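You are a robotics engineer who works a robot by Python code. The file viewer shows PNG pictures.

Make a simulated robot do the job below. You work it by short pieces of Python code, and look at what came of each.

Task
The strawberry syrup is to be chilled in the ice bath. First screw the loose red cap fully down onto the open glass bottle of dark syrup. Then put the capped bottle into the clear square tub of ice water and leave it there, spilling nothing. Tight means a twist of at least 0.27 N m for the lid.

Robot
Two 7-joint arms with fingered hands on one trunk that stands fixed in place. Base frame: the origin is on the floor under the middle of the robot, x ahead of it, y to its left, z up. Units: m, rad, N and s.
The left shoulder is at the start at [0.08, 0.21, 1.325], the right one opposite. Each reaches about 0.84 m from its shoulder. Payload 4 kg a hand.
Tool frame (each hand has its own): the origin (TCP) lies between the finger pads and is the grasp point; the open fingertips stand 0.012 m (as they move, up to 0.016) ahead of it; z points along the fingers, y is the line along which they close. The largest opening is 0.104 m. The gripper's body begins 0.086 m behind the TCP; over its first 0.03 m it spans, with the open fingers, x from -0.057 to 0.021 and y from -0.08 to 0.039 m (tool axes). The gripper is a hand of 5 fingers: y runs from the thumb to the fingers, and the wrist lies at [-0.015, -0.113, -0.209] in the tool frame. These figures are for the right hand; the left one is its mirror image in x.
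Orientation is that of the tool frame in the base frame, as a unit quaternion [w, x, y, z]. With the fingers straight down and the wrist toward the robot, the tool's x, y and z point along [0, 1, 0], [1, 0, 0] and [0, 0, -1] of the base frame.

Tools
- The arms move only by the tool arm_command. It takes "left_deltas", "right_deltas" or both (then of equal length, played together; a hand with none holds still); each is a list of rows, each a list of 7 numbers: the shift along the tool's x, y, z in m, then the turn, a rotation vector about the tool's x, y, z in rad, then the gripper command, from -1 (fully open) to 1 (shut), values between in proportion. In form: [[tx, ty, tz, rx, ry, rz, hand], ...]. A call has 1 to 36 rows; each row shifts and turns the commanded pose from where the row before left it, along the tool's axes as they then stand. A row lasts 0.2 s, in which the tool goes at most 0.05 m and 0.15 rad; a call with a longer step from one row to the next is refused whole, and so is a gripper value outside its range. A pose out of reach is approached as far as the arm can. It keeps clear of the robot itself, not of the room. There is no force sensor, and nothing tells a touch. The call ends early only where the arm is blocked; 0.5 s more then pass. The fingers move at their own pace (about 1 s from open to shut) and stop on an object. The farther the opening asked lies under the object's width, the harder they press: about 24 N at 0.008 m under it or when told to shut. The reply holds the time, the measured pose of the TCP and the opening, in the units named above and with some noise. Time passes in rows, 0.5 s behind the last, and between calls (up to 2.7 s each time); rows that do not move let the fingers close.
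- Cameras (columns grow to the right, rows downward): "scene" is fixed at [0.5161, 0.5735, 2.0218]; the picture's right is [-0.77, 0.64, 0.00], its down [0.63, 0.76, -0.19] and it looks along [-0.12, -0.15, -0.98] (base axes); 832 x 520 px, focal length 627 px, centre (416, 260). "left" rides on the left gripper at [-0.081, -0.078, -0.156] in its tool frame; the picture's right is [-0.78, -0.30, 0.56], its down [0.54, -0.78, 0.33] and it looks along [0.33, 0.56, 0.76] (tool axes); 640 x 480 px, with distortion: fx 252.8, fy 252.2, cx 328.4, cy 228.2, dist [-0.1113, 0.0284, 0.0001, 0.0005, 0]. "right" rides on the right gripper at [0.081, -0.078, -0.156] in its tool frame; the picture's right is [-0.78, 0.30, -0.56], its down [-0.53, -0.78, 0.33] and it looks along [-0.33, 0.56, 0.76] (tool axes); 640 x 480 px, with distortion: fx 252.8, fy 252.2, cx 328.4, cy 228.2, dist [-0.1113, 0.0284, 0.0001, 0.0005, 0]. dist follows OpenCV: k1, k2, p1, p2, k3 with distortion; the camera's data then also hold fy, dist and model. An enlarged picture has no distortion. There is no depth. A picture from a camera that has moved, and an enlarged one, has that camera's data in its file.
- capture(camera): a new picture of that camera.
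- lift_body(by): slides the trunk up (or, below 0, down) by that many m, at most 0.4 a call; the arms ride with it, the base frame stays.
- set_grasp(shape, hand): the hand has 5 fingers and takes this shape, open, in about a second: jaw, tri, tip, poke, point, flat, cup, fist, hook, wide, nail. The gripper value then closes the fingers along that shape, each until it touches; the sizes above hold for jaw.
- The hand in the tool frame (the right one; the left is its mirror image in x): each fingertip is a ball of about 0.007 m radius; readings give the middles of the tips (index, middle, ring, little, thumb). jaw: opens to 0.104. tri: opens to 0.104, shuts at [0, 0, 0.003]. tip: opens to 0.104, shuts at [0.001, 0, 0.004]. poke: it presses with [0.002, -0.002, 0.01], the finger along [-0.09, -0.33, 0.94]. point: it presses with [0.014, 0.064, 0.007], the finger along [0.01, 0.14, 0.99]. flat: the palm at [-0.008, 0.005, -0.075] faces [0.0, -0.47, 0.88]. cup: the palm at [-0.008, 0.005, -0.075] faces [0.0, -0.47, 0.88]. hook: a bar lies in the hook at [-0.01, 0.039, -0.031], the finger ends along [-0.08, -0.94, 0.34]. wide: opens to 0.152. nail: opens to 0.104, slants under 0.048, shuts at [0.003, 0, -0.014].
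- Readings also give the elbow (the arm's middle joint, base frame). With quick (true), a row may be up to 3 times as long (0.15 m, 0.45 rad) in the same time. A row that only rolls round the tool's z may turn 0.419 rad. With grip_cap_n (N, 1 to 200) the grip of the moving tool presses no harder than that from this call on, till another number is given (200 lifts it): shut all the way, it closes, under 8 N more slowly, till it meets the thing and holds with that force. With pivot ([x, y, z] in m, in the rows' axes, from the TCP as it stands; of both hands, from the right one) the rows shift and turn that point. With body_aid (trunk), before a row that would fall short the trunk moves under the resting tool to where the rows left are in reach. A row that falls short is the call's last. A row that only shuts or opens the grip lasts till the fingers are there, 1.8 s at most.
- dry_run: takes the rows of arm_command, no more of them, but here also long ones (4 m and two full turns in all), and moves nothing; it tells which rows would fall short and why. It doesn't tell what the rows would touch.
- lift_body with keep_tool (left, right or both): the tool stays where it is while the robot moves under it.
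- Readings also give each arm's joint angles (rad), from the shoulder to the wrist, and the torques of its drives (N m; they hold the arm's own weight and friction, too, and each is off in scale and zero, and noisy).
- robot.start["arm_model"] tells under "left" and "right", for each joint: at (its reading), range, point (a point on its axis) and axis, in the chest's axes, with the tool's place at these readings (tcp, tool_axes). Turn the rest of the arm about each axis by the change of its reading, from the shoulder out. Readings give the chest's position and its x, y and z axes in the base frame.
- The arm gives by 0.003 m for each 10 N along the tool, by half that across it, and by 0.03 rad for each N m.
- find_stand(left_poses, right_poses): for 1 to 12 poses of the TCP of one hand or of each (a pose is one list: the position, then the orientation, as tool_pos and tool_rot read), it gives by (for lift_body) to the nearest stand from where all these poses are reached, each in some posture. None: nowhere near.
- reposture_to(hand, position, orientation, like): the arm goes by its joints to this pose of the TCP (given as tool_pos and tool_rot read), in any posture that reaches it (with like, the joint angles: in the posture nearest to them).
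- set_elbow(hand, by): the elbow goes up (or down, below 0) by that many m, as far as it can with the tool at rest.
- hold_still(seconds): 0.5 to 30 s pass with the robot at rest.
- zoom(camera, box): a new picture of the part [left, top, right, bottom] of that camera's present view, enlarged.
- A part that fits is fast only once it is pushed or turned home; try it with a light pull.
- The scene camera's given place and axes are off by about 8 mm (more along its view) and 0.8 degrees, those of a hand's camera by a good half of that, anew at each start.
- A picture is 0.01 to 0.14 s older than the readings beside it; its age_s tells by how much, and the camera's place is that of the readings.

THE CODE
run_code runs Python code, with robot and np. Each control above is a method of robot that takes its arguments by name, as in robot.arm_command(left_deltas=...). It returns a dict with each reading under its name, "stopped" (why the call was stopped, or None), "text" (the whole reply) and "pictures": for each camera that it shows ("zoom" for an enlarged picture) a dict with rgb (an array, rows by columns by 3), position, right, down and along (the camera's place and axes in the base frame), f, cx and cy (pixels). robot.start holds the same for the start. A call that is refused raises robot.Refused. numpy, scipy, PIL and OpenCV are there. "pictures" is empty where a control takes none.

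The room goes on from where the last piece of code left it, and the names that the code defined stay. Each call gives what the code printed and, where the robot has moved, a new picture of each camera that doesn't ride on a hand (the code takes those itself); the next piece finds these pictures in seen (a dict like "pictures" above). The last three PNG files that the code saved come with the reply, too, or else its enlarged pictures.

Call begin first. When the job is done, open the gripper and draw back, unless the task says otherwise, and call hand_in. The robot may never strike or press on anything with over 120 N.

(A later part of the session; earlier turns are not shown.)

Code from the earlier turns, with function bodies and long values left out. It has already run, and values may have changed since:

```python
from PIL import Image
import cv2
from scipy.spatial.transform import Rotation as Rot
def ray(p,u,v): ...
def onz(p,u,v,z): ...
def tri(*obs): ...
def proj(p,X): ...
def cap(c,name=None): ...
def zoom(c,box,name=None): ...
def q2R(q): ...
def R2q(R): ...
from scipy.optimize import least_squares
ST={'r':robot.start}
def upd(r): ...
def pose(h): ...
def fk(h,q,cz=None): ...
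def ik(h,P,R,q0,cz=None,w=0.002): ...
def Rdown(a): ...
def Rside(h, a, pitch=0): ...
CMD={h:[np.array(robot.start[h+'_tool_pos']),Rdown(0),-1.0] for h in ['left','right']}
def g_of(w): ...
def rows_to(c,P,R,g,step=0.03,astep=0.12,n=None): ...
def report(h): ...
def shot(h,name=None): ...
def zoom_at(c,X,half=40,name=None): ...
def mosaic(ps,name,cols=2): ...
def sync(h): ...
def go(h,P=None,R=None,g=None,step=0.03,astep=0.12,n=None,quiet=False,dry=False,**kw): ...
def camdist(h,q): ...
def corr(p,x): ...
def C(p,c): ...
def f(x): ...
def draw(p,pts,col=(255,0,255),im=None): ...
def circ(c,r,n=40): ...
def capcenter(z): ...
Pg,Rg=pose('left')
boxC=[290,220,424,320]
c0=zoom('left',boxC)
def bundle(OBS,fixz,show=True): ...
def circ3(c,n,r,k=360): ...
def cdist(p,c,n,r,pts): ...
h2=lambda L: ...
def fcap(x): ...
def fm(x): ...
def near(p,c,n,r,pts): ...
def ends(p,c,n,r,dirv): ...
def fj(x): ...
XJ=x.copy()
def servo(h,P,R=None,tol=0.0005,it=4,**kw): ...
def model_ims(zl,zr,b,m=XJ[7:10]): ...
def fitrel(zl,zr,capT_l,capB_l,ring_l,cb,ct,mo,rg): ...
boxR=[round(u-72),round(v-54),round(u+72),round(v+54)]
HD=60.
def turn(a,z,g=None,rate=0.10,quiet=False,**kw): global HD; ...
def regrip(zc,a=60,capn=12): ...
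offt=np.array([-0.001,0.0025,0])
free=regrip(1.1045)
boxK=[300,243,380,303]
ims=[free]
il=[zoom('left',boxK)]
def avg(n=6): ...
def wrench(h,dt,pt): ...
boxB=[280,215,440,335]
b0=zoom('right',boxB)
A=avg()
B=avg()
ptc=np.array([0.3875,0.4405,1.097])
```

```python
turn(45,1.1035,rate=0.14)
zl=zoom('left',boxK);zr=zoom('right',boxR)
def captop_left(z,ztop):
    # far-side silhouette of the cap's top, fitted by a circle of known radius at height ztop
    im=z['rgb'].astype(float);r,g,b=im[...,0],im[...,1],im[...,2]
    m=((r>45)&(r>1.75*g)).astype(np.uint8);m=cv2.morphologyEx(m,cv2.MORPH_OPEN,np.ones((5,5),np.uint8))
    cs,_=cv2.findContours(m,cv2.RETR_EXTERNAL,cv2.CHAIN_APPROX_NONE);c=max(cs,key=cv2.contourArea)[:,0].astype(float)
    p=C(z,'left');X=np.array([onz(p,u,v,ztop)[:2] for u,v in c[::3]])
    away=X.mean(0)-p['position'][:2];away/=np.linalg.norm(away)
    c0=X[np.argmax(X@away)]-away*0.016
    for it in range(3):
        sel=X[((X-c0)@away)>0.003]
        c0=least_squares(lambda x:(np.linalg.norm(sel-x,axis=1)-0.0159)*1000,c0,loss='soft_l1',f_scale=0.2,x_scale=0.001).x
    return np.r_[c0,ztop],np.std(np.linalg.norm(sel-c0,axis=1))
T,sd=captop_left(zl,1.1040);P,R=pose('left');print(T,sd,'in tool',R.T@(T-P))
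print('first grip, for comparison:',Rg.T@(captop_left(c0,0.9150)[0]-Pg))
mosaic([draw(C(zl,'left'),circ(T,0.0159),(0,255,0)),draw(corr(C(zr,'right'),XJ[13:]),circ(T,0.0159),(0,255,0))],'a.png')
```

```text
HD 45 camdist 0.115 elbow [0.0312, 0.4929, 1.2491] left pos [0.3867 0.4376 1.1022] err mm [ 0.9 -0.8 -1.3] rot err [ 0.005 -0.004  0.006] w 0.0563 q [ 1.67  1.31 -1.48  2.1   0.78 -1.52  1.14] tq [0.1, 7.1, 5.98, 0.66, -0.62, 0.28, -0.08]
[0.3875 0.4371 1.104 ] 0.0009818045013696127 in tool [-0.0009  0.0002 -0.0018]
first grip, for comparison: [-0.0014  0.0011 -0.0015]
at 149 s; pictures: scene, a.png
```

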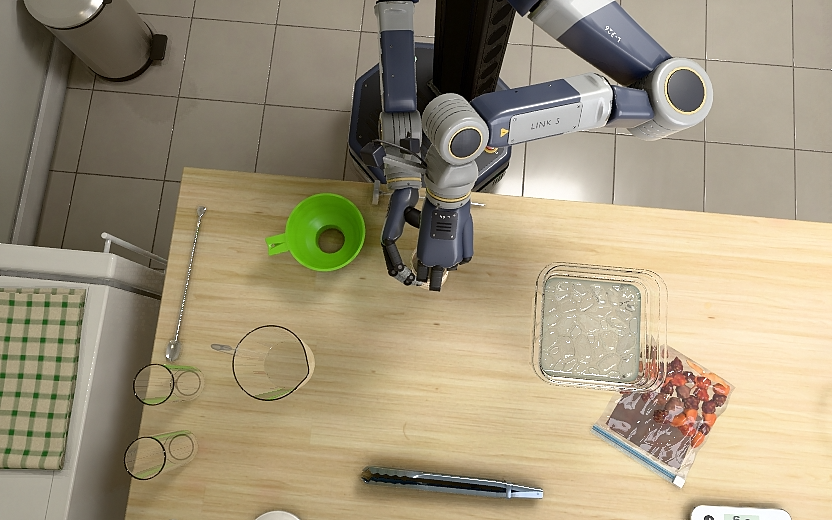

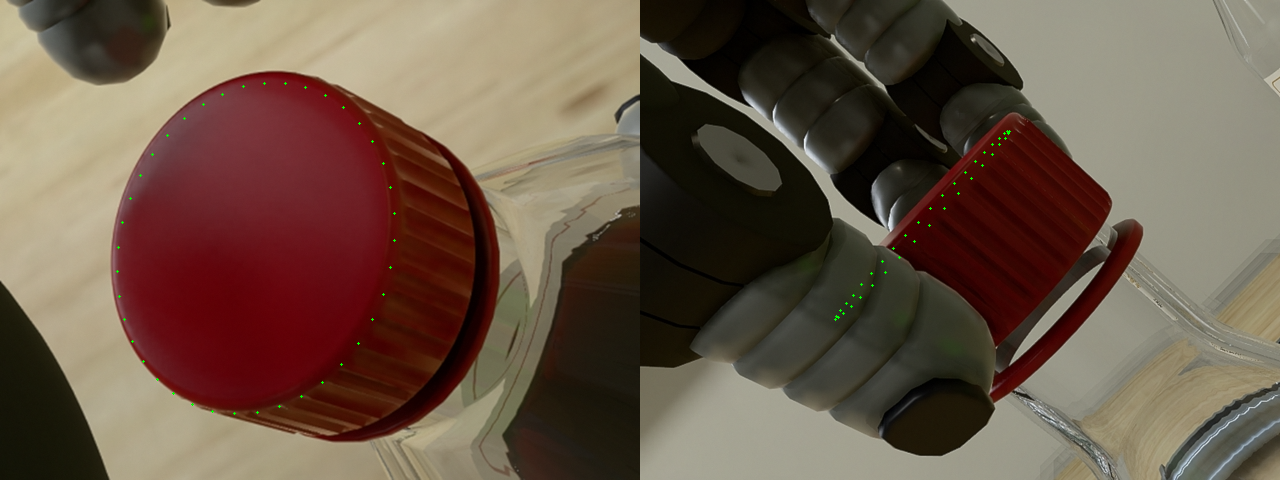

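```python
p=C(zl,'left');d=onz(p,252,238,1.104)-onz(p,248,257,1.104);print(d)
go('left',CMD['left'][0]+d*0.9,n=3)
offt=np.array([0,0.001,0]);AX=CMD['left'][0]+Rdown(HD)@offt;AX[2]=0
go('left',g=g_of(0.040),n=1,quiet=True)
go('left',g=1.0,n=3,grip_cap_n=5,quiet=True)
r=go('left',g=1.0,n=5,grip_cap_n=200);print(r['left_fingertips'])
B=avg(4);print(B)
il=[zoom('left',boxK)];ims=[zoom('right',boxR)];ib=[zoom('right',boxB)]
for a in [39,33,27,21,15]:
    r=turn(a,1.1030,rate=0.04);print('   R',r['right_joint torques'],r['left_fingertips'][:2],r['left_fingertips'][4])
    il.append(zoom('left',boxK));ims.append(zoom('right',boxR));ib.append(zoom('right',boxB))
mosaic(ims,'a.png',3);mosaic(il,'b.png',3);mosaic([ib[0],ib[-1]],'c.png')
```

```text
[0.0018 0.0003 0.    ]
left pos [0.3879 0.4374 1.1027] err mm [ 0.4 -1.3 -0.8] rot err [ 0.006 -0.002 -0.   ] w 0.0563 q [ 1.66  1.31 -1.48  2.1   0.79 -1.52  1.14] tq [0.52, 7.15, 6.01, -0.04, -0.77, 0.33, 0.0]
left pos [0.3876 0.4374 1.1024] err mm [ 0.1 -1.3 -1.1] rot err [ 0.004 -0.002 -0.   ] w 0.022 q [ 1.67  1.31 -1.48  2.1   0.79 -1.52  1.14] tq [0.9, 7.01, 6.14, 0.1, -0.79, 0.53, 0.0]
[[-0.0079, 0.0192, 0.0044], [0.0105, 0.0174, 0.0037], [0.0252, -0.005, -0.0648], [0.0368, -0.0058, -0.0705], [0.0001, -0.02, 0.0026]]
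(array([ 0.7875,  6.9425,  6.1325,  0.27  , -0.8725,  0.5525,  0.0375]), array([-0.2825, 12.99  , -2.975 ,  6.4875, -0.0025,  1.13  ,  0.0475]))
HD 39 camdist 0.115 elbow [0.0215, 0.4945, 1.245] left pos [0.3871 0.4379 1.1031] err mm [-0.3 -0.9  0.1] rot err [0.001 0.002 0.004] w 0.0218 q [ 1.71  1.31 -1.48  2.09  0.83 -1.44  1.01] tq [0.99, 6.21, 5.47, -0.01, -0.46, 0.72, -0.11]
   R [-0.93, 13.02, -2.89, 6.87, 0.03, 1.28, 0.0] [[-0.0079, 0.0192, 0.0044], [0.0102, 0.0169, 0.003]] [-0.0019, -0.0211, 0.0027]
HD 33 camdist 0.115 elbow [0.0117, 0.4918, 1.2485] left pos [0.3865 0.4377 1.1033] err mm [-0.8 -1.1  0.3] rot err [0.001 0.006 0.009] w 0.0219 q [ 1.74  1.32 -1.48  2.08  0.89 -1.37  0.89] tq [0.72, 6.29, 6.0, 0.6, -0.63, 0.83, -0.1]
   R [-1.22, 13.08, -3.07, 6.71, -0.06, 1.22, 0.01] [[-0.0079, 0.0192, 0.0044], [0.009, 0.0159, 0.0036]] [-0.0041, -0.0211, 0.0031]
HD 27 camdist 0.115 elbow [-0.001, 0.4885, 1.2466] left pos [0.3878 0.4378 1.1035] err mm [ 0.5 -1.1  0.5] rot err [ 0.002 -0.004  0.011] w 0.022 q [ 1.78  1.31 -1.48  2.08  0.94 -1.3   0.76] tq [0.38, 6.16, 5.62, 0.52, -0.25, 0.9, -0.33]
   R [-1.1, 13.61, -2.79, 5.64, -0.02, 1.25, 0.05] [[-0.0073, 0.0201, 0.0037], [0.009, 0.0159, 0.0036]] [-0.0041, -0.0211, 0.0031]
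HD 21 camdist 0.115 elbow [-0.007, 0.4843, 1.2462] left pos [0.3889 0.4382 1.1024] err mm [ 1.7 -0.8 -0.6] rot err [ 0.007 -0.     0.003] w 0.0194 q [ 1.81  1.31 -1.47  2.05  1.02 -1.23  0.6 ] tq [0.91, 6.23, 5.91, 1.23, 0.3, 0.53, -0.04]
   R [0.09, 13.34, -2.6, 6.48, 0.04, 0.8, 0.09] [[-0.0098, 0.0166, 0.003], [0.0081, 0.009, 0.0007]] [0.0135, -0.007, -0.0034]
HD 15 camdist 0.115 elbow [-0.0149, 0.4826, 1.2461] left pos [0.3888 0.4402 1.1034] err mm [1.6 1.1 0.4] rot err [ 0.007 -0.01  -0.001] w 0.0036 q [ 1.83  1.31 -1.46  2.02  1.1  -1.18  0.44] tq [0.46, 6.25, 4.95, 2.37, 0.61, -0.8, -0.04]
   R [4.62, 12.31, -0.87, 7.58, 0.41, 0.35, 0.21] [[-0.0089, 0.0034, 0.0018], [0.0141, 0.01, 0.0046]] [0.0063, 0.0051, -0.0043]
at 162 s; pictures: scene, a.png, b.png, c.png
```

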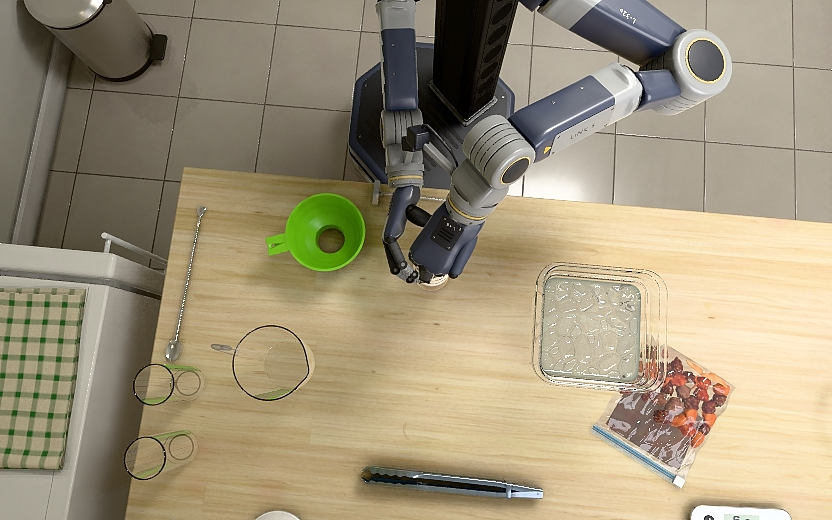

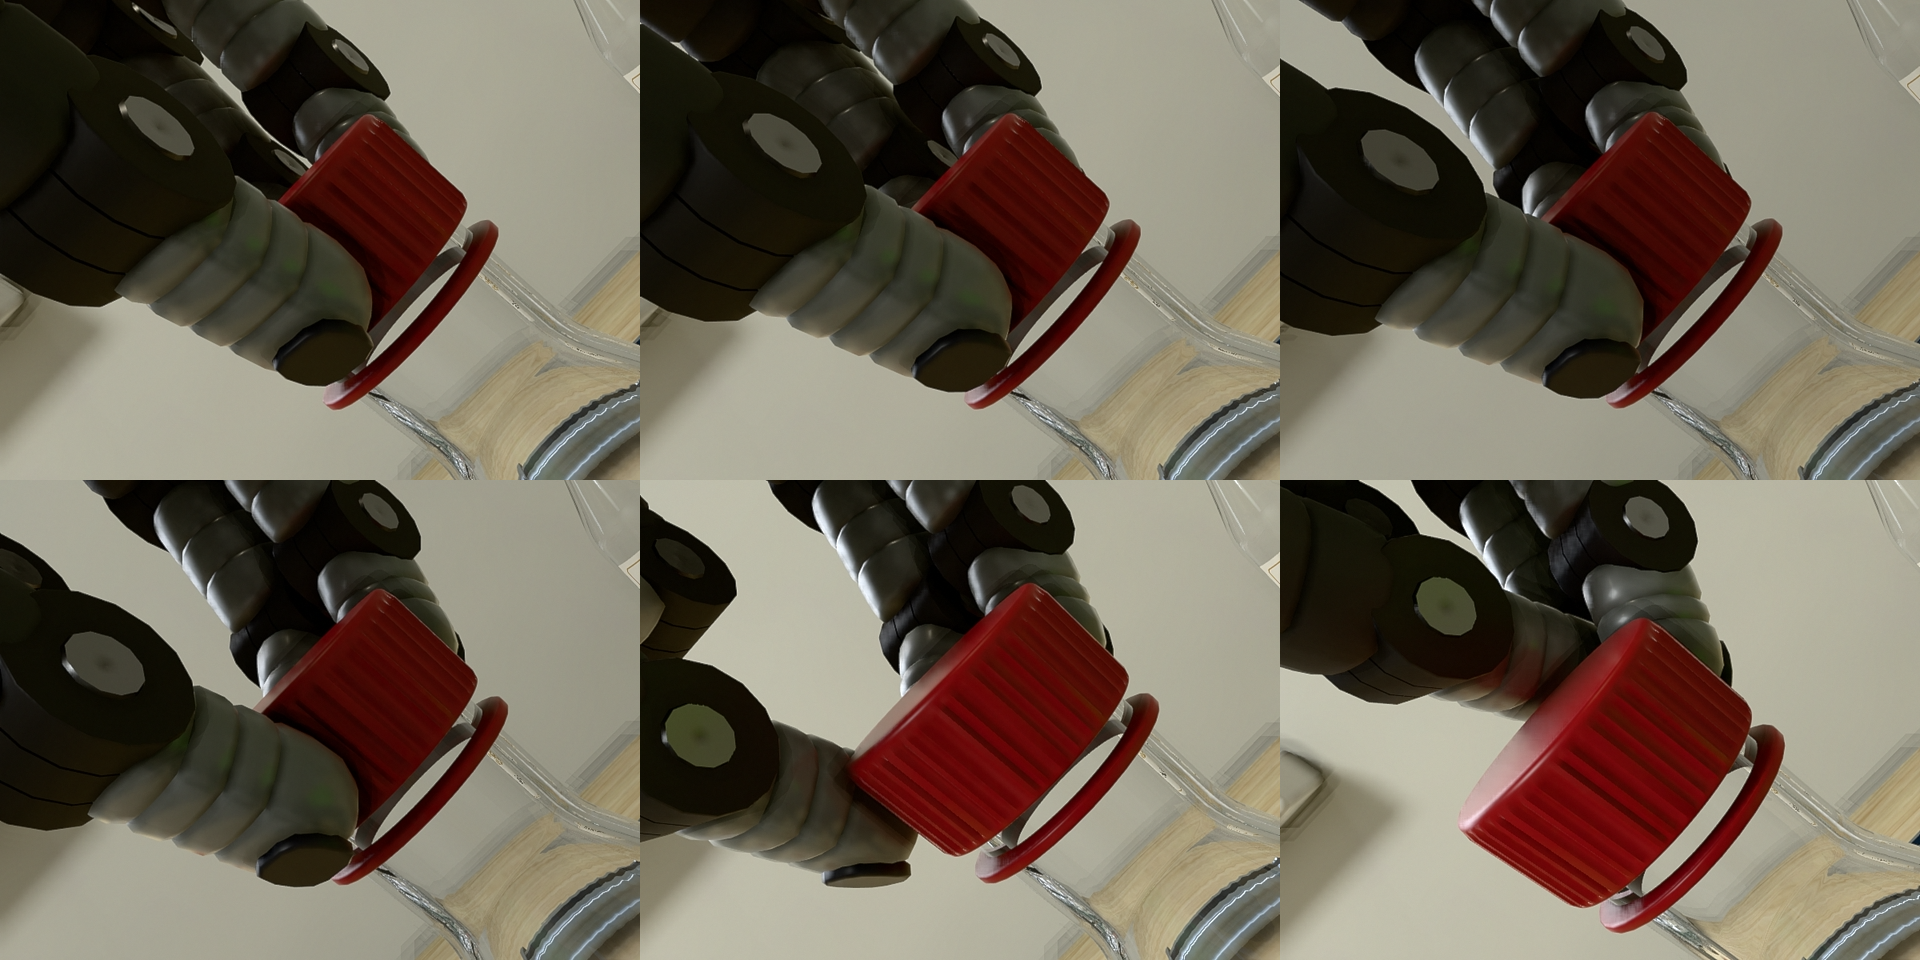

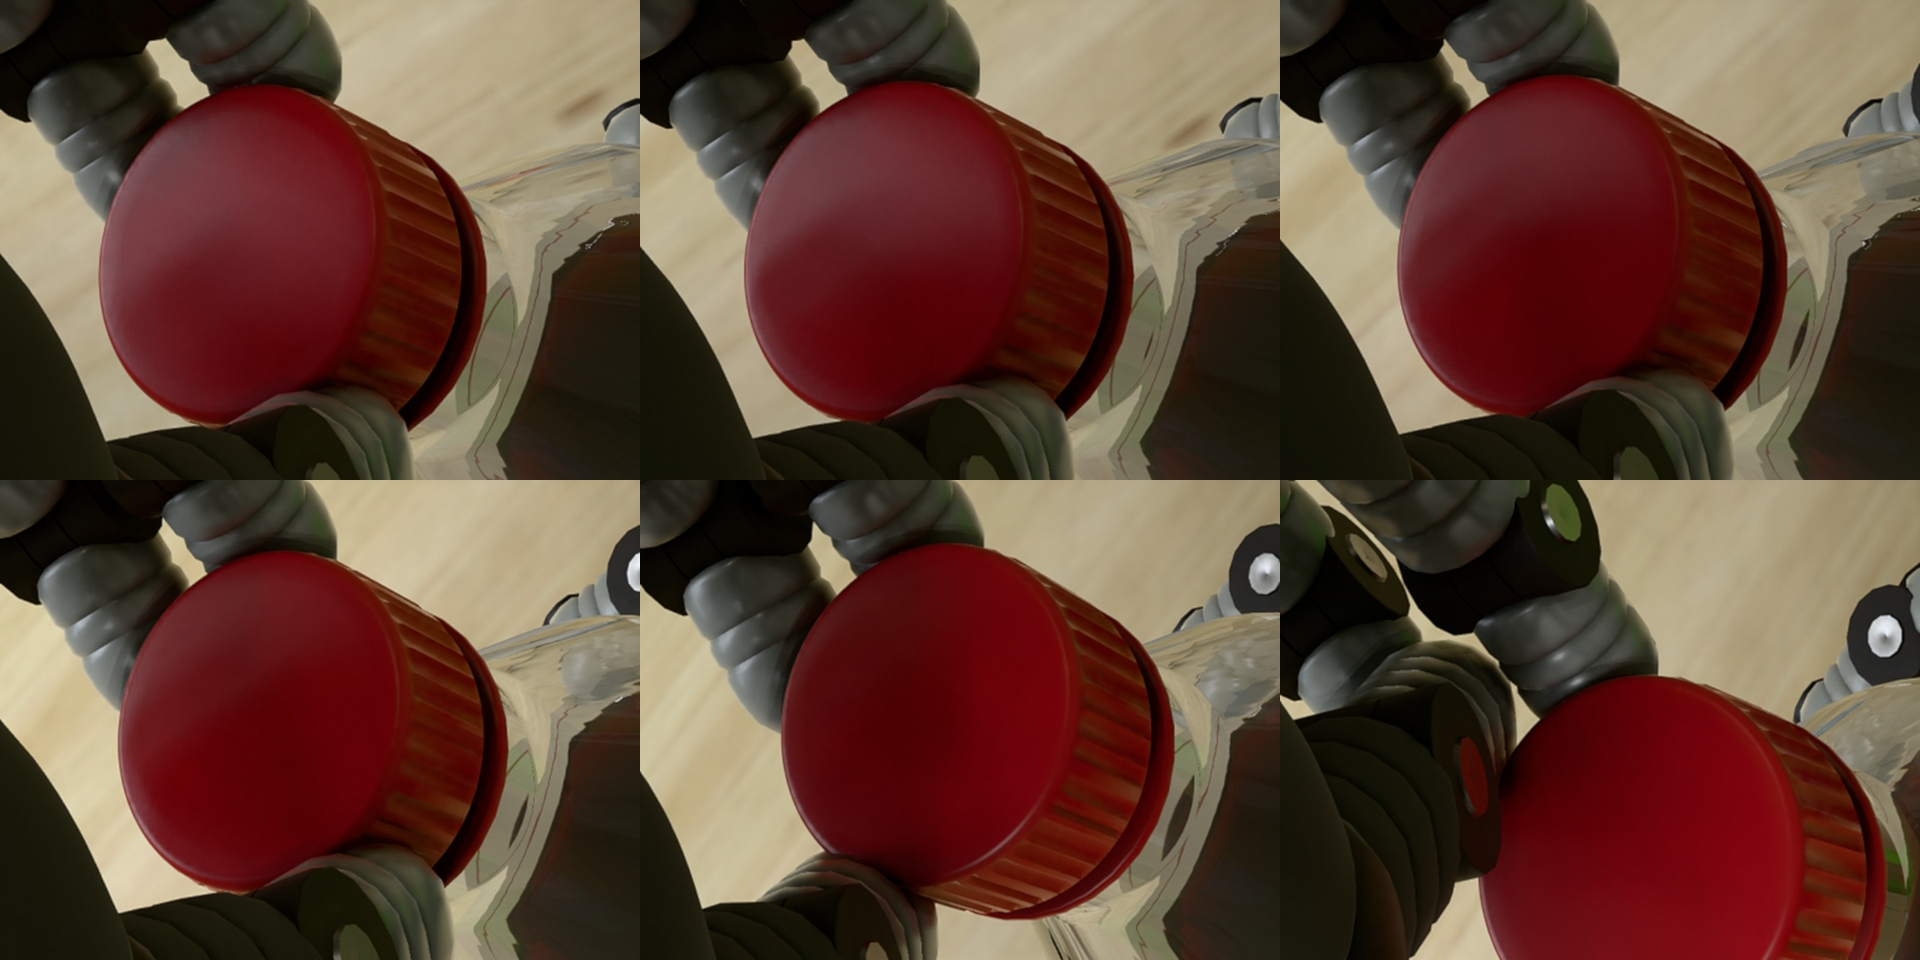

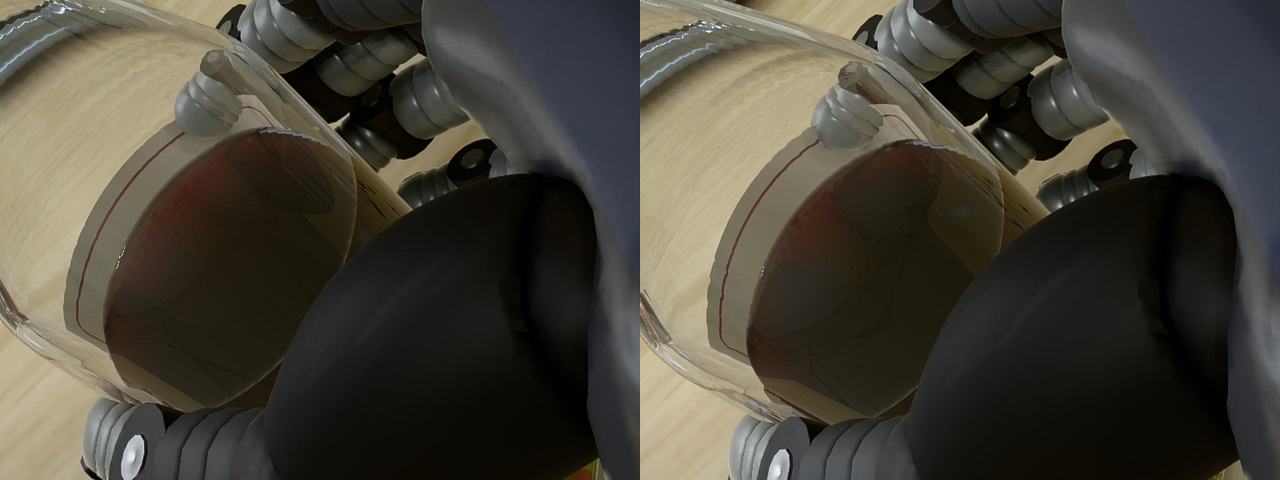

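```python
T1=dict(ims=ims,il=il)
go('left',g=1.0,n=2,grip_cap_n=4,quiet=True)
r=go('left',g=g_of(0.065),n=5);print(r['left_fingertips'])
upd(robot.hold_still(seconds=1));report('right');print(ST['r']['right_fingertips'])
zl=zoom('left',boxC);zr=zoom('right',boxR)
mosaic([zl,zr,zoom('right',boxB),cap('right')],'a.png')
```

```text
left pos [0.3871 0.4391 1.102 ] err mm [-0.1 -0.  -1. ] rot err [ 0.001  0.002 -0.001] w 0.0648 q [ 1.83  1.33 -1.46  2.02  1.13 -1.18  0.45] tq [0.2, 7.07, 6.62, 0.13, -0.21, 0.92, -0.02]
[[-0.0088, 0.04, 0.0048], [0.0084, 0.0402, 0.0034], [0.0246, -0.0064, -0.0558], [0.0369, -0.0083, -0.0616], [0.0005, -0.0414, 0.0029]]
right pos [0.3852 0.4432 0.9996] err mm [-3.2  0.5  1.6] rot err [0.001 0.004 0.001] w 0.0467 q [-1.42  0.85  1.    0.57 -0.88  0.18  1.59] tq [0.78, 10.84, -2.3, 4.7, -0.18, 0.45, -0.11]
[[0.0058, 0.0237, 0.0035], [-0.0096, 0.0322, 0.0027], [-0.0266, 0.0373, 0.0002], [-0.0397, 0.0358, -0.0115], [-0.011, -0.0329, 0.0012]]
at 167 s; pictures: scene, a.png
```

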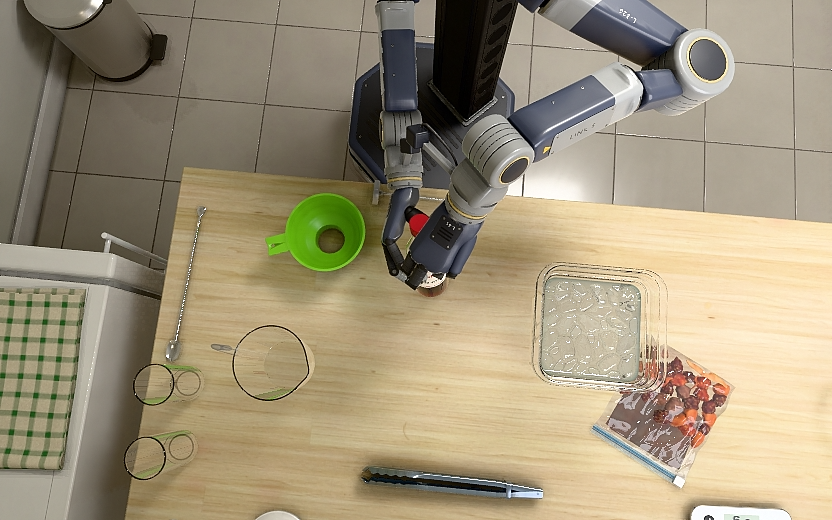

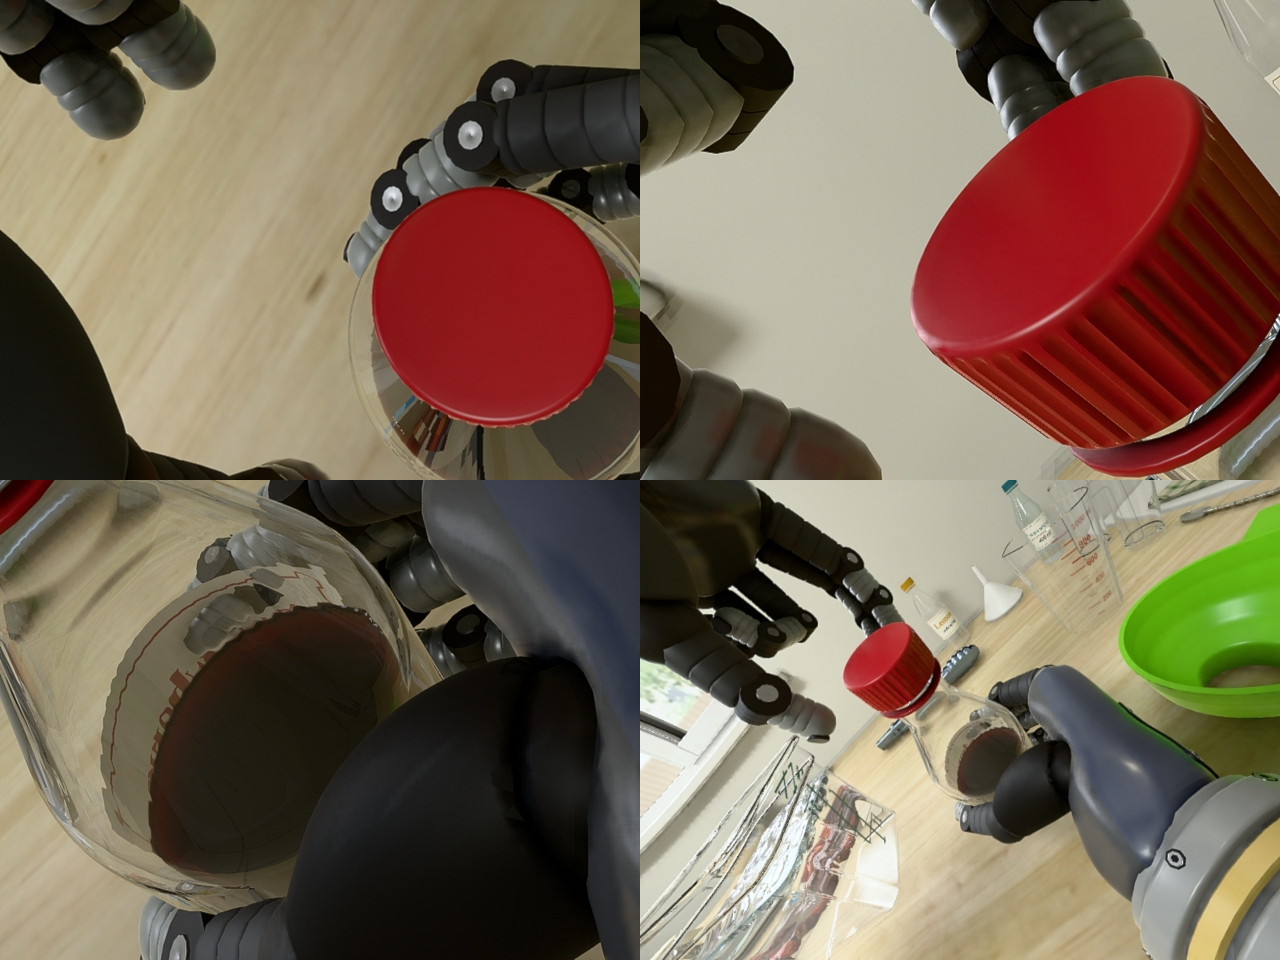

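```python
zl1=zoom('left',boxC);zr1=cap('right')
go('left',CMD['left'][0]+[0,0,0.07],step=0.015)
go('left',[0.36,0.56,1.20],Rdown(-10),step=0.025)
report('right');print(ST['r']['right_fingertips'])
Bc=np.array([0.387,0.43,1.0])
zl2=zoom_at('left',Bc,95);zs=zoom_at('scene',Bc,55);zr2=zoom('right',[160,110,400,290])
Image.fromarray(zl2['rgb']).resize((1280,960),Image.LANCZOS).save('a.png');Image.fromarray(zs['rgb']).save('b.png');Image.fromarray(zr2['rgb']).save('c.png')
```

```text
left pos [0.387  0.4373 1.1726] err mm [-0.2 -1.8 -0.4] rot err [ 0.003  0.    -0.001] w 0.0648 q [ 1.79  1.48 -1.26  2.    1.33 -1.3   0.46] tq [0.65, 7.04, 6.58, -1.32, -0.32, 0.83, -0.08]
left pos [0.3578 0.5598 1.1998] err mm [-2.2 -0.2 -0.2] rot err [-0.    -0.003  0.   ] w 0.0648 q [ 1.7   1.3  -0.88  1.44  1.52 -1.64 -0.54] tq [1.15, 10.0, 5.63, 1.16, 0.23, 0.98, 0.04]
right pos [0.3851 0.4435 0.9997] err mm [-3.3  0.8  1.7] rot err [0.001 0.006 0.001] w 0.0468 q [-1.42  0.85  1.01  0.56 -0.89  0.19  1.58] tq [0.68, 10.64, -2.15, 5.18, -0.23, 0.41, -0.09]
[[0.0058, 0.0237, 0.0035], [-0.0096, 0.0327, 0.0043], [-0.0266, 0.0373, 0.0002], [-0.0397, 0.0358, -0.0115], [-0.011, -0.0329, 0.0012]]
at 170 s; pictures: scene, a.png, b.png, c.png
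```

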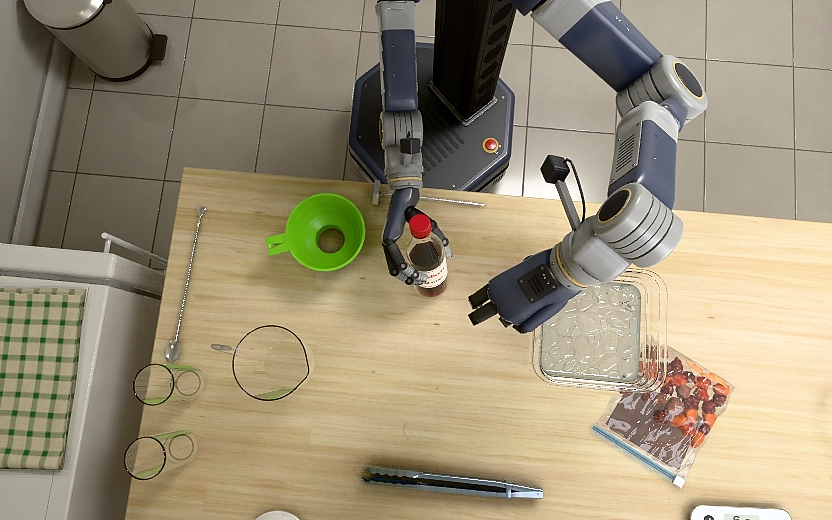

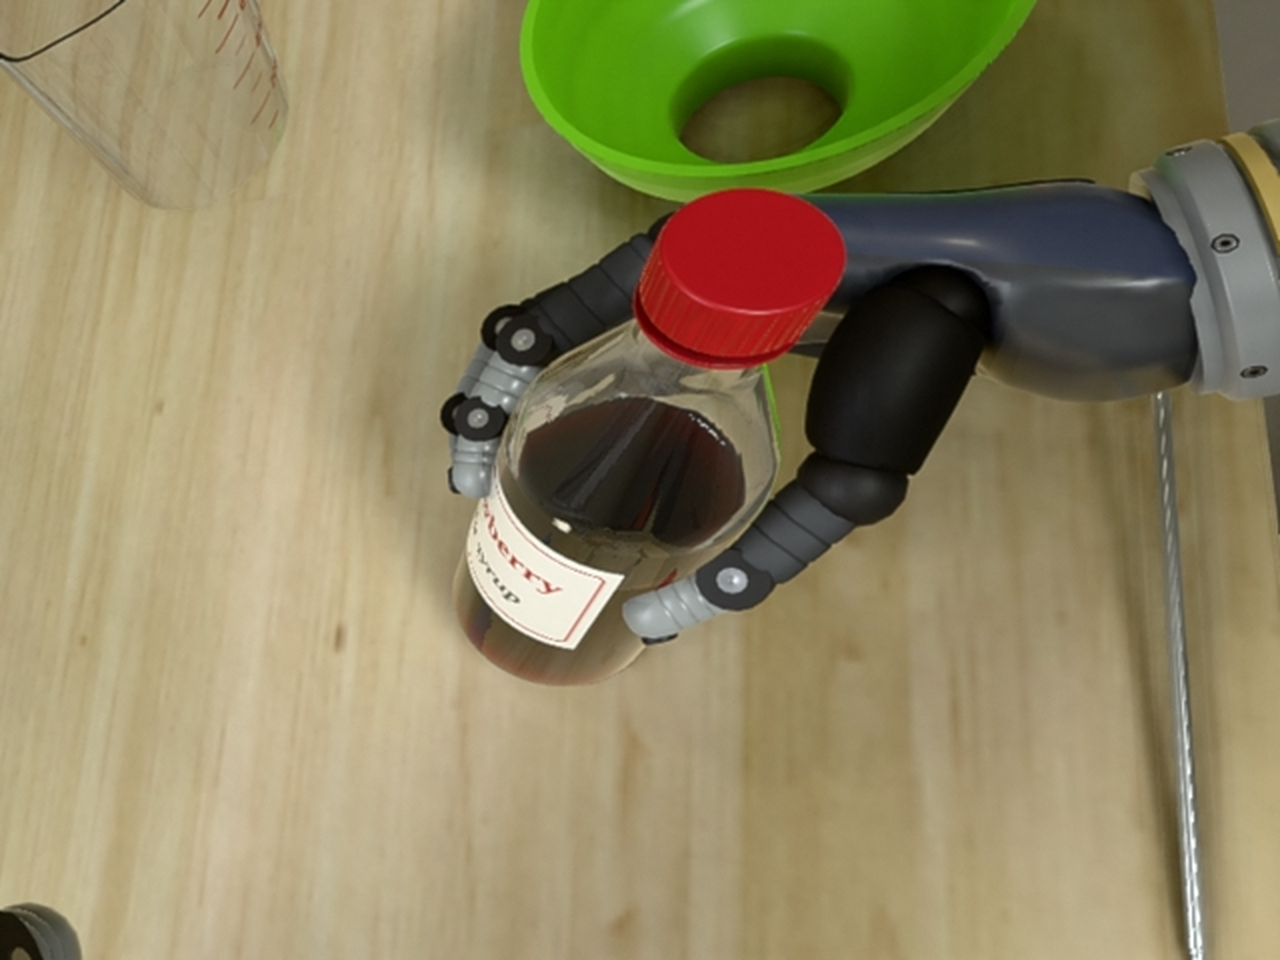

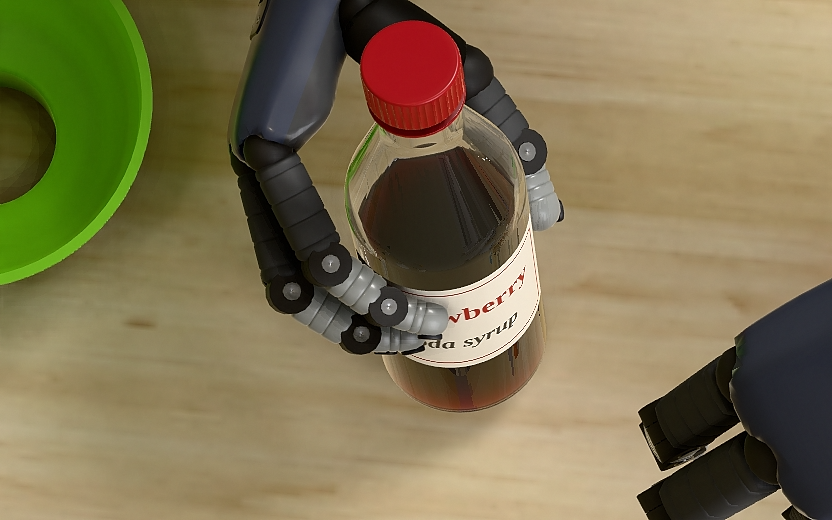

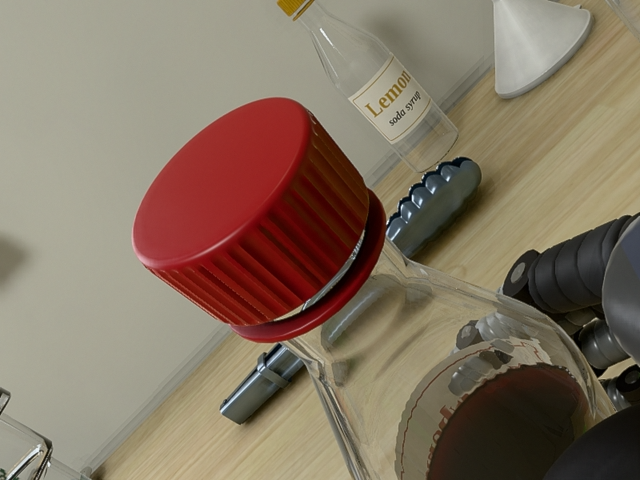

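```python
def fitbottle(tops,bases,L=0.2045):
    T,e=tri(*tops);print('top',T,np.round(e,4))
    def f(x):
        n=np.array([x[0],x[1],1]);n/=np.linalg.norm(n);b=T-n*(L-0.002)
        return np.concatenate([np.array(cdist(p,b,n,0.0305,np.array(pts,float))) for p,pts in bases])
    s=least_squares(f,[0,-0.2],x_scale=0.1,diff_step=None)
    n=np.array([*s.x,1]);n/=np.linalg.norm(n);b=T-n*L
    print('axis',n,'tilt',np.degrees(np.arccos(n[2])),'base',b,'lowest z',b[2]-0.03*np.hypot(*n[:2]),np.round(s.fun,1));return T,n,b
pl,ps,pr=C(zl2,'left'),C(zs,'scene'),corr(C(zr2,'right'),XJ[13:])
T,n,b=fitbottle([(pl,376,125),(ps,411,63),(pr,222,183)],[(pl,h2([(453,600),(470,645),(510,675),(560,686),(610,677),(645,650)])),(ps,[(385,365),(410,395),(460,411),(510,398),(540,365)])])
P,R=pose('right');print('axis in right tool',R.T@n,'closest axis point',R.T@(b+n*((P-b)@n)-P))
```

```text
top [0.3716 0.3926 1.1   ] [0.0011 0.0013 0.0004]
axis [-0.1141 -0.3019  0.9465] tilt 18.83046100355438 base [0.395  0.4543 0.9064] lowest z 0.8967632443280676 [ 1.9  1.8  0.7 -0.1  0.9  3.5  3.7  0.1 -1.5  0.   1.5]
axis in right tool [ 0.8638 -0.1302 -0.4867] closest axis point [-0.009  -0.0013 -0.0156]
at 170 s; pictures: none, as the robot has not moved
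```

```python
def pivot_rows(h,piv,rv,n,dz=0):
    c=CMD[h];cur=[c[0].copy(),c[1],c[2]];rows=[]
    for i in range(1,n+1):
        Q=Rot.from_rotvec(rv*i/n).as_matrix();P=piv+Q@(c[0]-piv)+np.array([0,0,dz*i/n]);R=Q@c[1]
        rows+=rows_to(cur,P,R,c[2],n=1);cur=[P,R,c[2]]
    return rows,cur
def play(h,rows,cur,**kw):
    r=upd(robot.arm_command(**{h+'_deltas':rows},**kw))
    short=[k for k in r if 'reach' in k or 'short' in k or 'block' in k]
    if r.get('stopped') or short:
        print([(k,r[k]) for k in short]);CMD[h]=[*pose(h),cur[2]];report(h);raise RuntimeError('stopped')
    CMD[h]=cur;report(h);return r
lean=np.r_[n[:2],0]/np.hypot(*n[:2]);piv=b+0.029*lean*n[2];piv[2]=0.90
ax=np.cross(n,[0,0,1]);ang=np.arcsin(np.linalg.norm(ax));ax/=np.linalg.norm(ax)
rows,cur=pivot_rows('right',piv,ax*ang,12,0.0012);print(cur[0],robot.dry_run(right_deltas=rows)['text'])
```

```text
[0.3993 0.4715 0.9894] every row is in reach
right fingertips at the last pose, as now bent (base frame): [[0.422, 0.478, 0.99], [0.428, 0.471, 0.976], [0.432, 0.46, 0.962], [0.43, 0.442, 0.956], [0.364, 0.467, 0.984]]
at 170 s; pictures: scene
```

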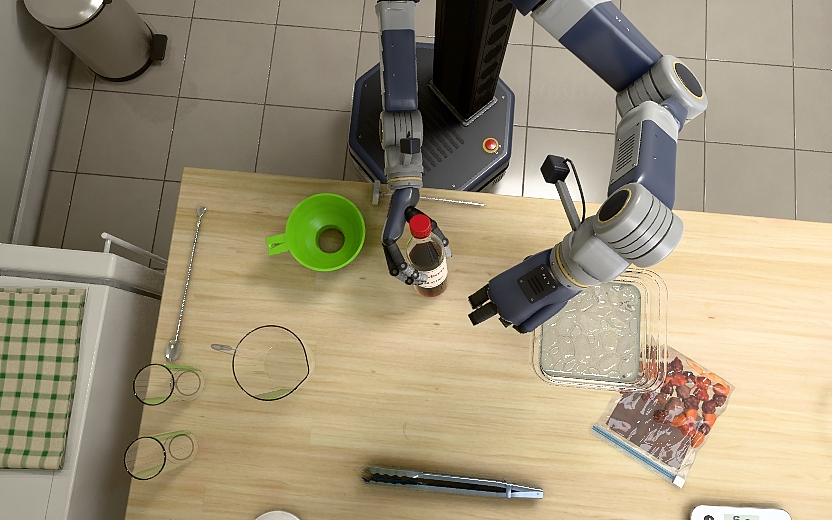

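```python
rows,cur=pivot_rows('right',piv,ax*ang*0.95,14,0.0012)
r=play('right',rows,cur);print(r['right_fingertips'],r['right_elbow'])
Bc=np.array([0.395,0.455,1.0])
zl2=zoom_at('left',Bc,95);zs=zoom_at('scene',Bc,55);zr2=zoom('right',[160,110,400,290])
Image.fromarray(zl2['rgb']).resize((1280,960),Image.LANCZOS).save('a.png');Image.fromarray(zs['rgb']).save('b.png');Image.fromarray(zr2['rgb']).save('c.png')
```

```text
right pos [0.3983 0.4719 0.9929] err mm [-0.5  1.7  2.8] rot err [ 0.005  0.006 -0.003] w 0.0457 q [-1.34  1.07  1.16  0.38 -1.31 -0.16  1.68] tq [0.39, 11.84, -1.96, 3.65, -0.29, 0.16, -0.1]
[[0.0059, 0.0253, 0.0032], [-0.0096, 0.0327, 0.0043], [-0.0266, 0.0373, 0.0002], [-0.0408, 0.0358, -0.0113], [-0.011, -0.0329, 0.0012]] [0.1232, 0.0463, 1.1752]
at 173 s; pictures: scene, a.png, b.png, c.png
```

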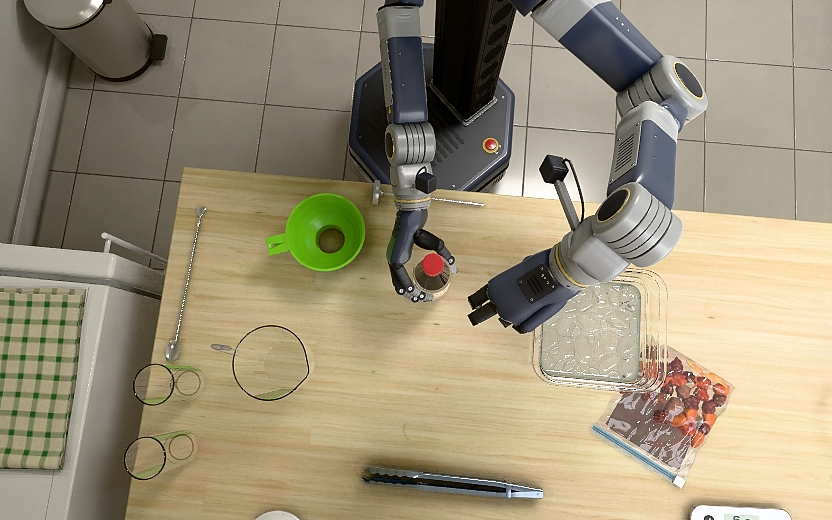

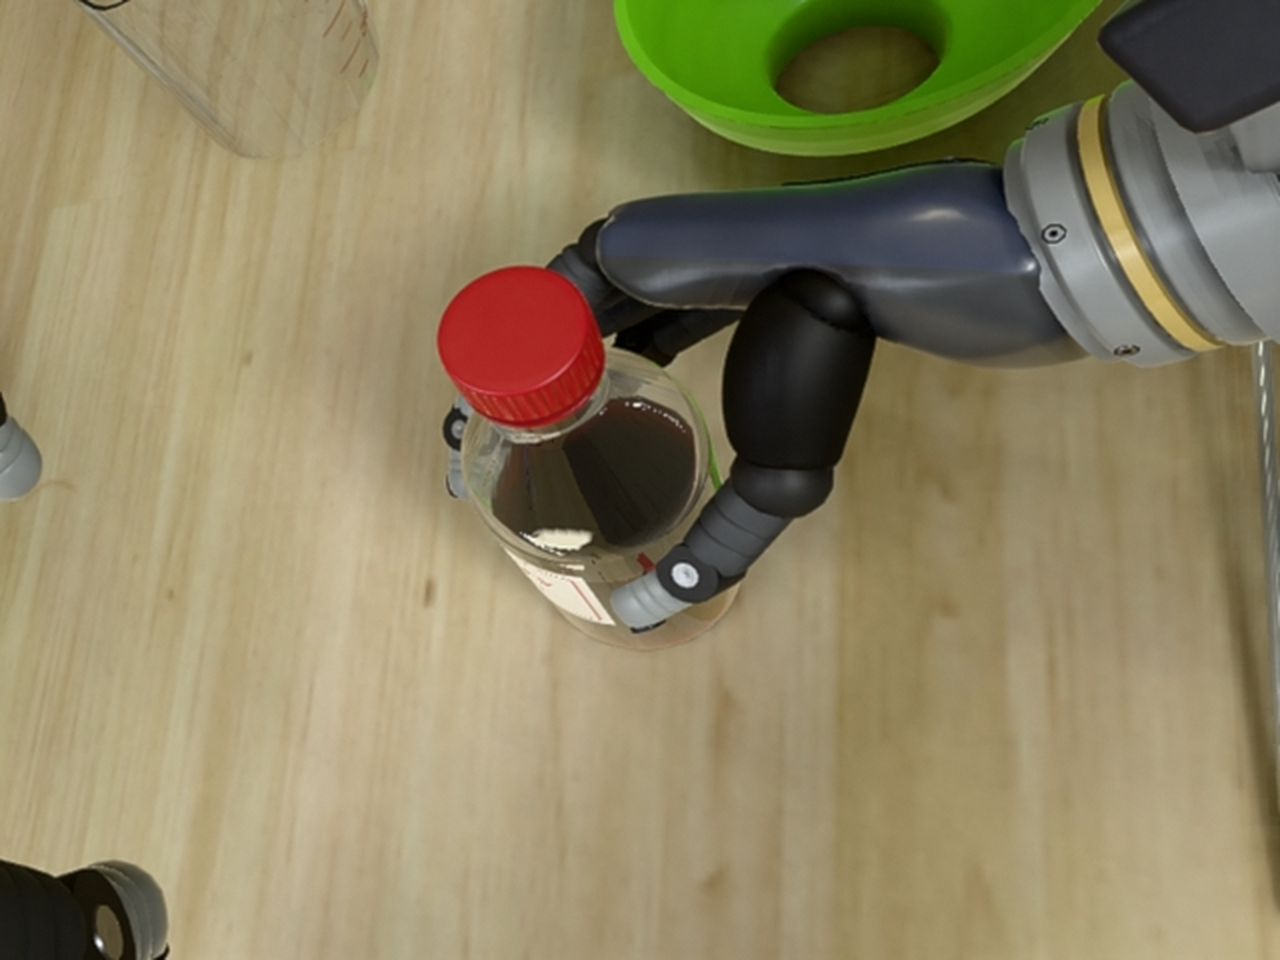

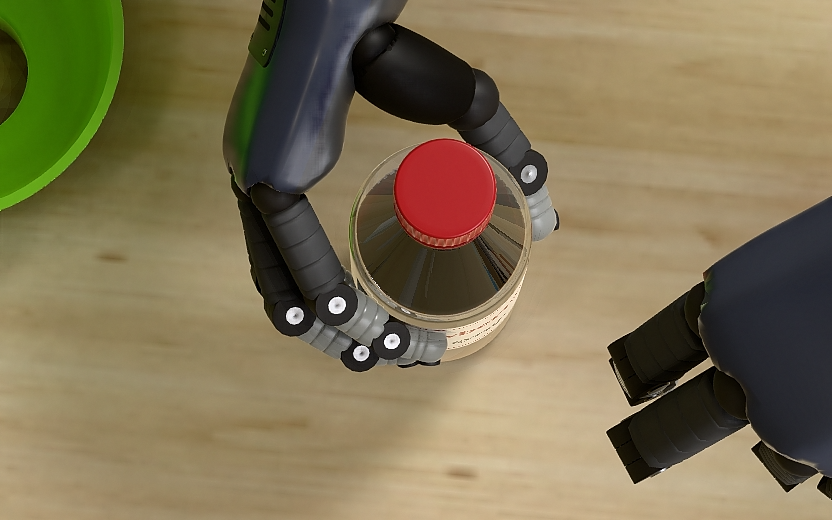

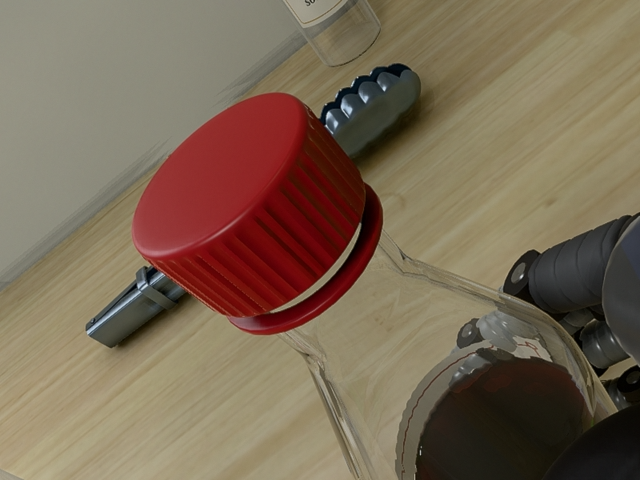

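```python
pl,ps,pr=C(zl2,'left'),C(zs,'scene'),corr(C(zr2,'right'),XJ[13:])
T,n,b=fitbottle([(pl,257,165),(ps,445,188),(pr,220,177)],[(pl,h2([(570,622),(605,643),(645,650),(690,640),(725,615),(739,588)])),(ps,[(450,361),(480,350),(505,325)])])
if np.degrees(np.arccos(n[2]))<4:
    go('right',CMD['right'][0]+[0,0,0.002],n=3)
    go('right',g=1.0,n=3,grip_cap_n=6)
    go('right',g=g_of(0.06),n=3)
    r=go('right',g=-1,n=5);print(r['right_fingertips'])
    zl2=zoom_at('left',Bc,95);zs=zoom_at('scene',Bc,55);zr2=zoom('right',[160,110,400,290])
    mosaic([zl2,zr2,zs],'a.png')
```

```text
top [0.3965 0.4546 1.1036] [0.001  0.0007 0.0005]
axis [ 0.1488 -0.139   0.9791] tilt 11.746462980705928 base [0.3661 0.483  0.9033] lowest z 0.8972287734565281 [ -2.4 -21.  -27.3 -13.4   7.6  22.3  38.7   9.1 -26.3]
at 173 s; pictures: none, as the robot has not moved
```

```python
def fitbottle(tops,bases,L=0.2045,x0=(0.001,0.001)):
    T,e=tri(*tops);print('top',T,np.round(e,4))
    def f(x):
        n=np.array([x[0]-1,x[1]-1,1]);n/=np.linalg.norm(n);b=T-n*(L-0.002)
        return np.concatenate([np.array(cdist(p,b,n,0.0305,np.array(pts,float))) for p,pts in bases])
    s=least_squares(f,np.array(x0)+1,x_scale=0.02)
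    n=np.array([*(s.x-1),1]);n/=np.linalg.norm(n);b=T-n*L
    print('axis',n,'tilt',np.degrees(np.arccos(n[2])),'base',b,np.round(s.fun,1));return T,n,b
T,n,b=fitbottle([(pl,257,165),(ps,445,188),(pr,220,177)],[(pl,h2([(570,622),(605,643),(645,650),(690,640),(725,615),(739,588)])),(ps,[(450,361),(480,350),(505,325)])])
if np.degrees(np.arccos(n[2]))<4:
    go('right',CMD['right'][0]+[0,0,0.002],n=3)
    go('right',g=1.0,n=3,grip_cap_n=6)
    go('right',g=g_of(0.06),n=3)
    r=go('right',g=-1,n=5);print(r['right_fingertips'])
    zl2=zoom_at('left',Bc,95);zs=zoom_at('scene',Bc,55);zr2=zoom('right',[160,110,400,290])
    mosaic([zl2,zr2,zs],'a.png')
```

```text
top [0.3965 0.4546 1.1036] [0.001  0.0007 0.0005]
axis [ 0.0054 -0.0069  1.    ] tilt 0.5023853079986831 base [0.3954 0.456  0.8991] [ 0.4 -0.4 -0.6 -0.6  0.7  1.2  0.6  0.4 -0.1]
right pos [0.3955 0.4703 0.9918] err mm [-3.3  0.1 -0.3] rot err [ 0.003  0.004 -0.002] w 0.0455 q [-1.36  1.07  1.17  0.42 -1.22 -0.16  1.59] tq [-0.33, 13.83, -2.97, 5.21, -0.07, 0.95, 0.0]
right pos [0.3979 0.4697 0.9929] err mm [-0.9 -0.5  0.8] rot err [ 0.003 -0.004 -0.001] w 0.0478 q [-1.36  1.06  1.17  0.42 -1.23 -0.16  1.59] tq [-1.42, 15.32, -3.2, 5.35, -0.01, 1.23, 0.21]
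right pos [0.3974 0.4709 0.994 ] err mm [-1.4  0.7  1.9] rot err [ 0.001  0.002 -0.002] w 0.0609 q [-1.36  1.07  1.17  0.42 -1.22 -0.16  1.59] tq [-0.2, 13.95, -2.78, 4.06, -0.1, 0.84, 0.0]
right pos [0.3972 0.4708 0.9938] err mm [-1.6  0.6  1.7] rot err [ 0.001  0.002 -0.002] w 0.0958 q [-1.36  1.07  1.17  0.42 -1.22 -0.16  1.59] tq [-0.02, 13.99, -2.83, 4.54, -0.12, 0.83, 0.01]
[[0.0061, 0.0551, 0.0049], [-0.0112, 0.0592, 0.0044], [-0.0281, 0.0602, -0.0002], [-0.0426, 0.0565, -0.0187], [0.0001, -0.0592, 0.0008]]
at 183 s; pictures: scene, a.png
```

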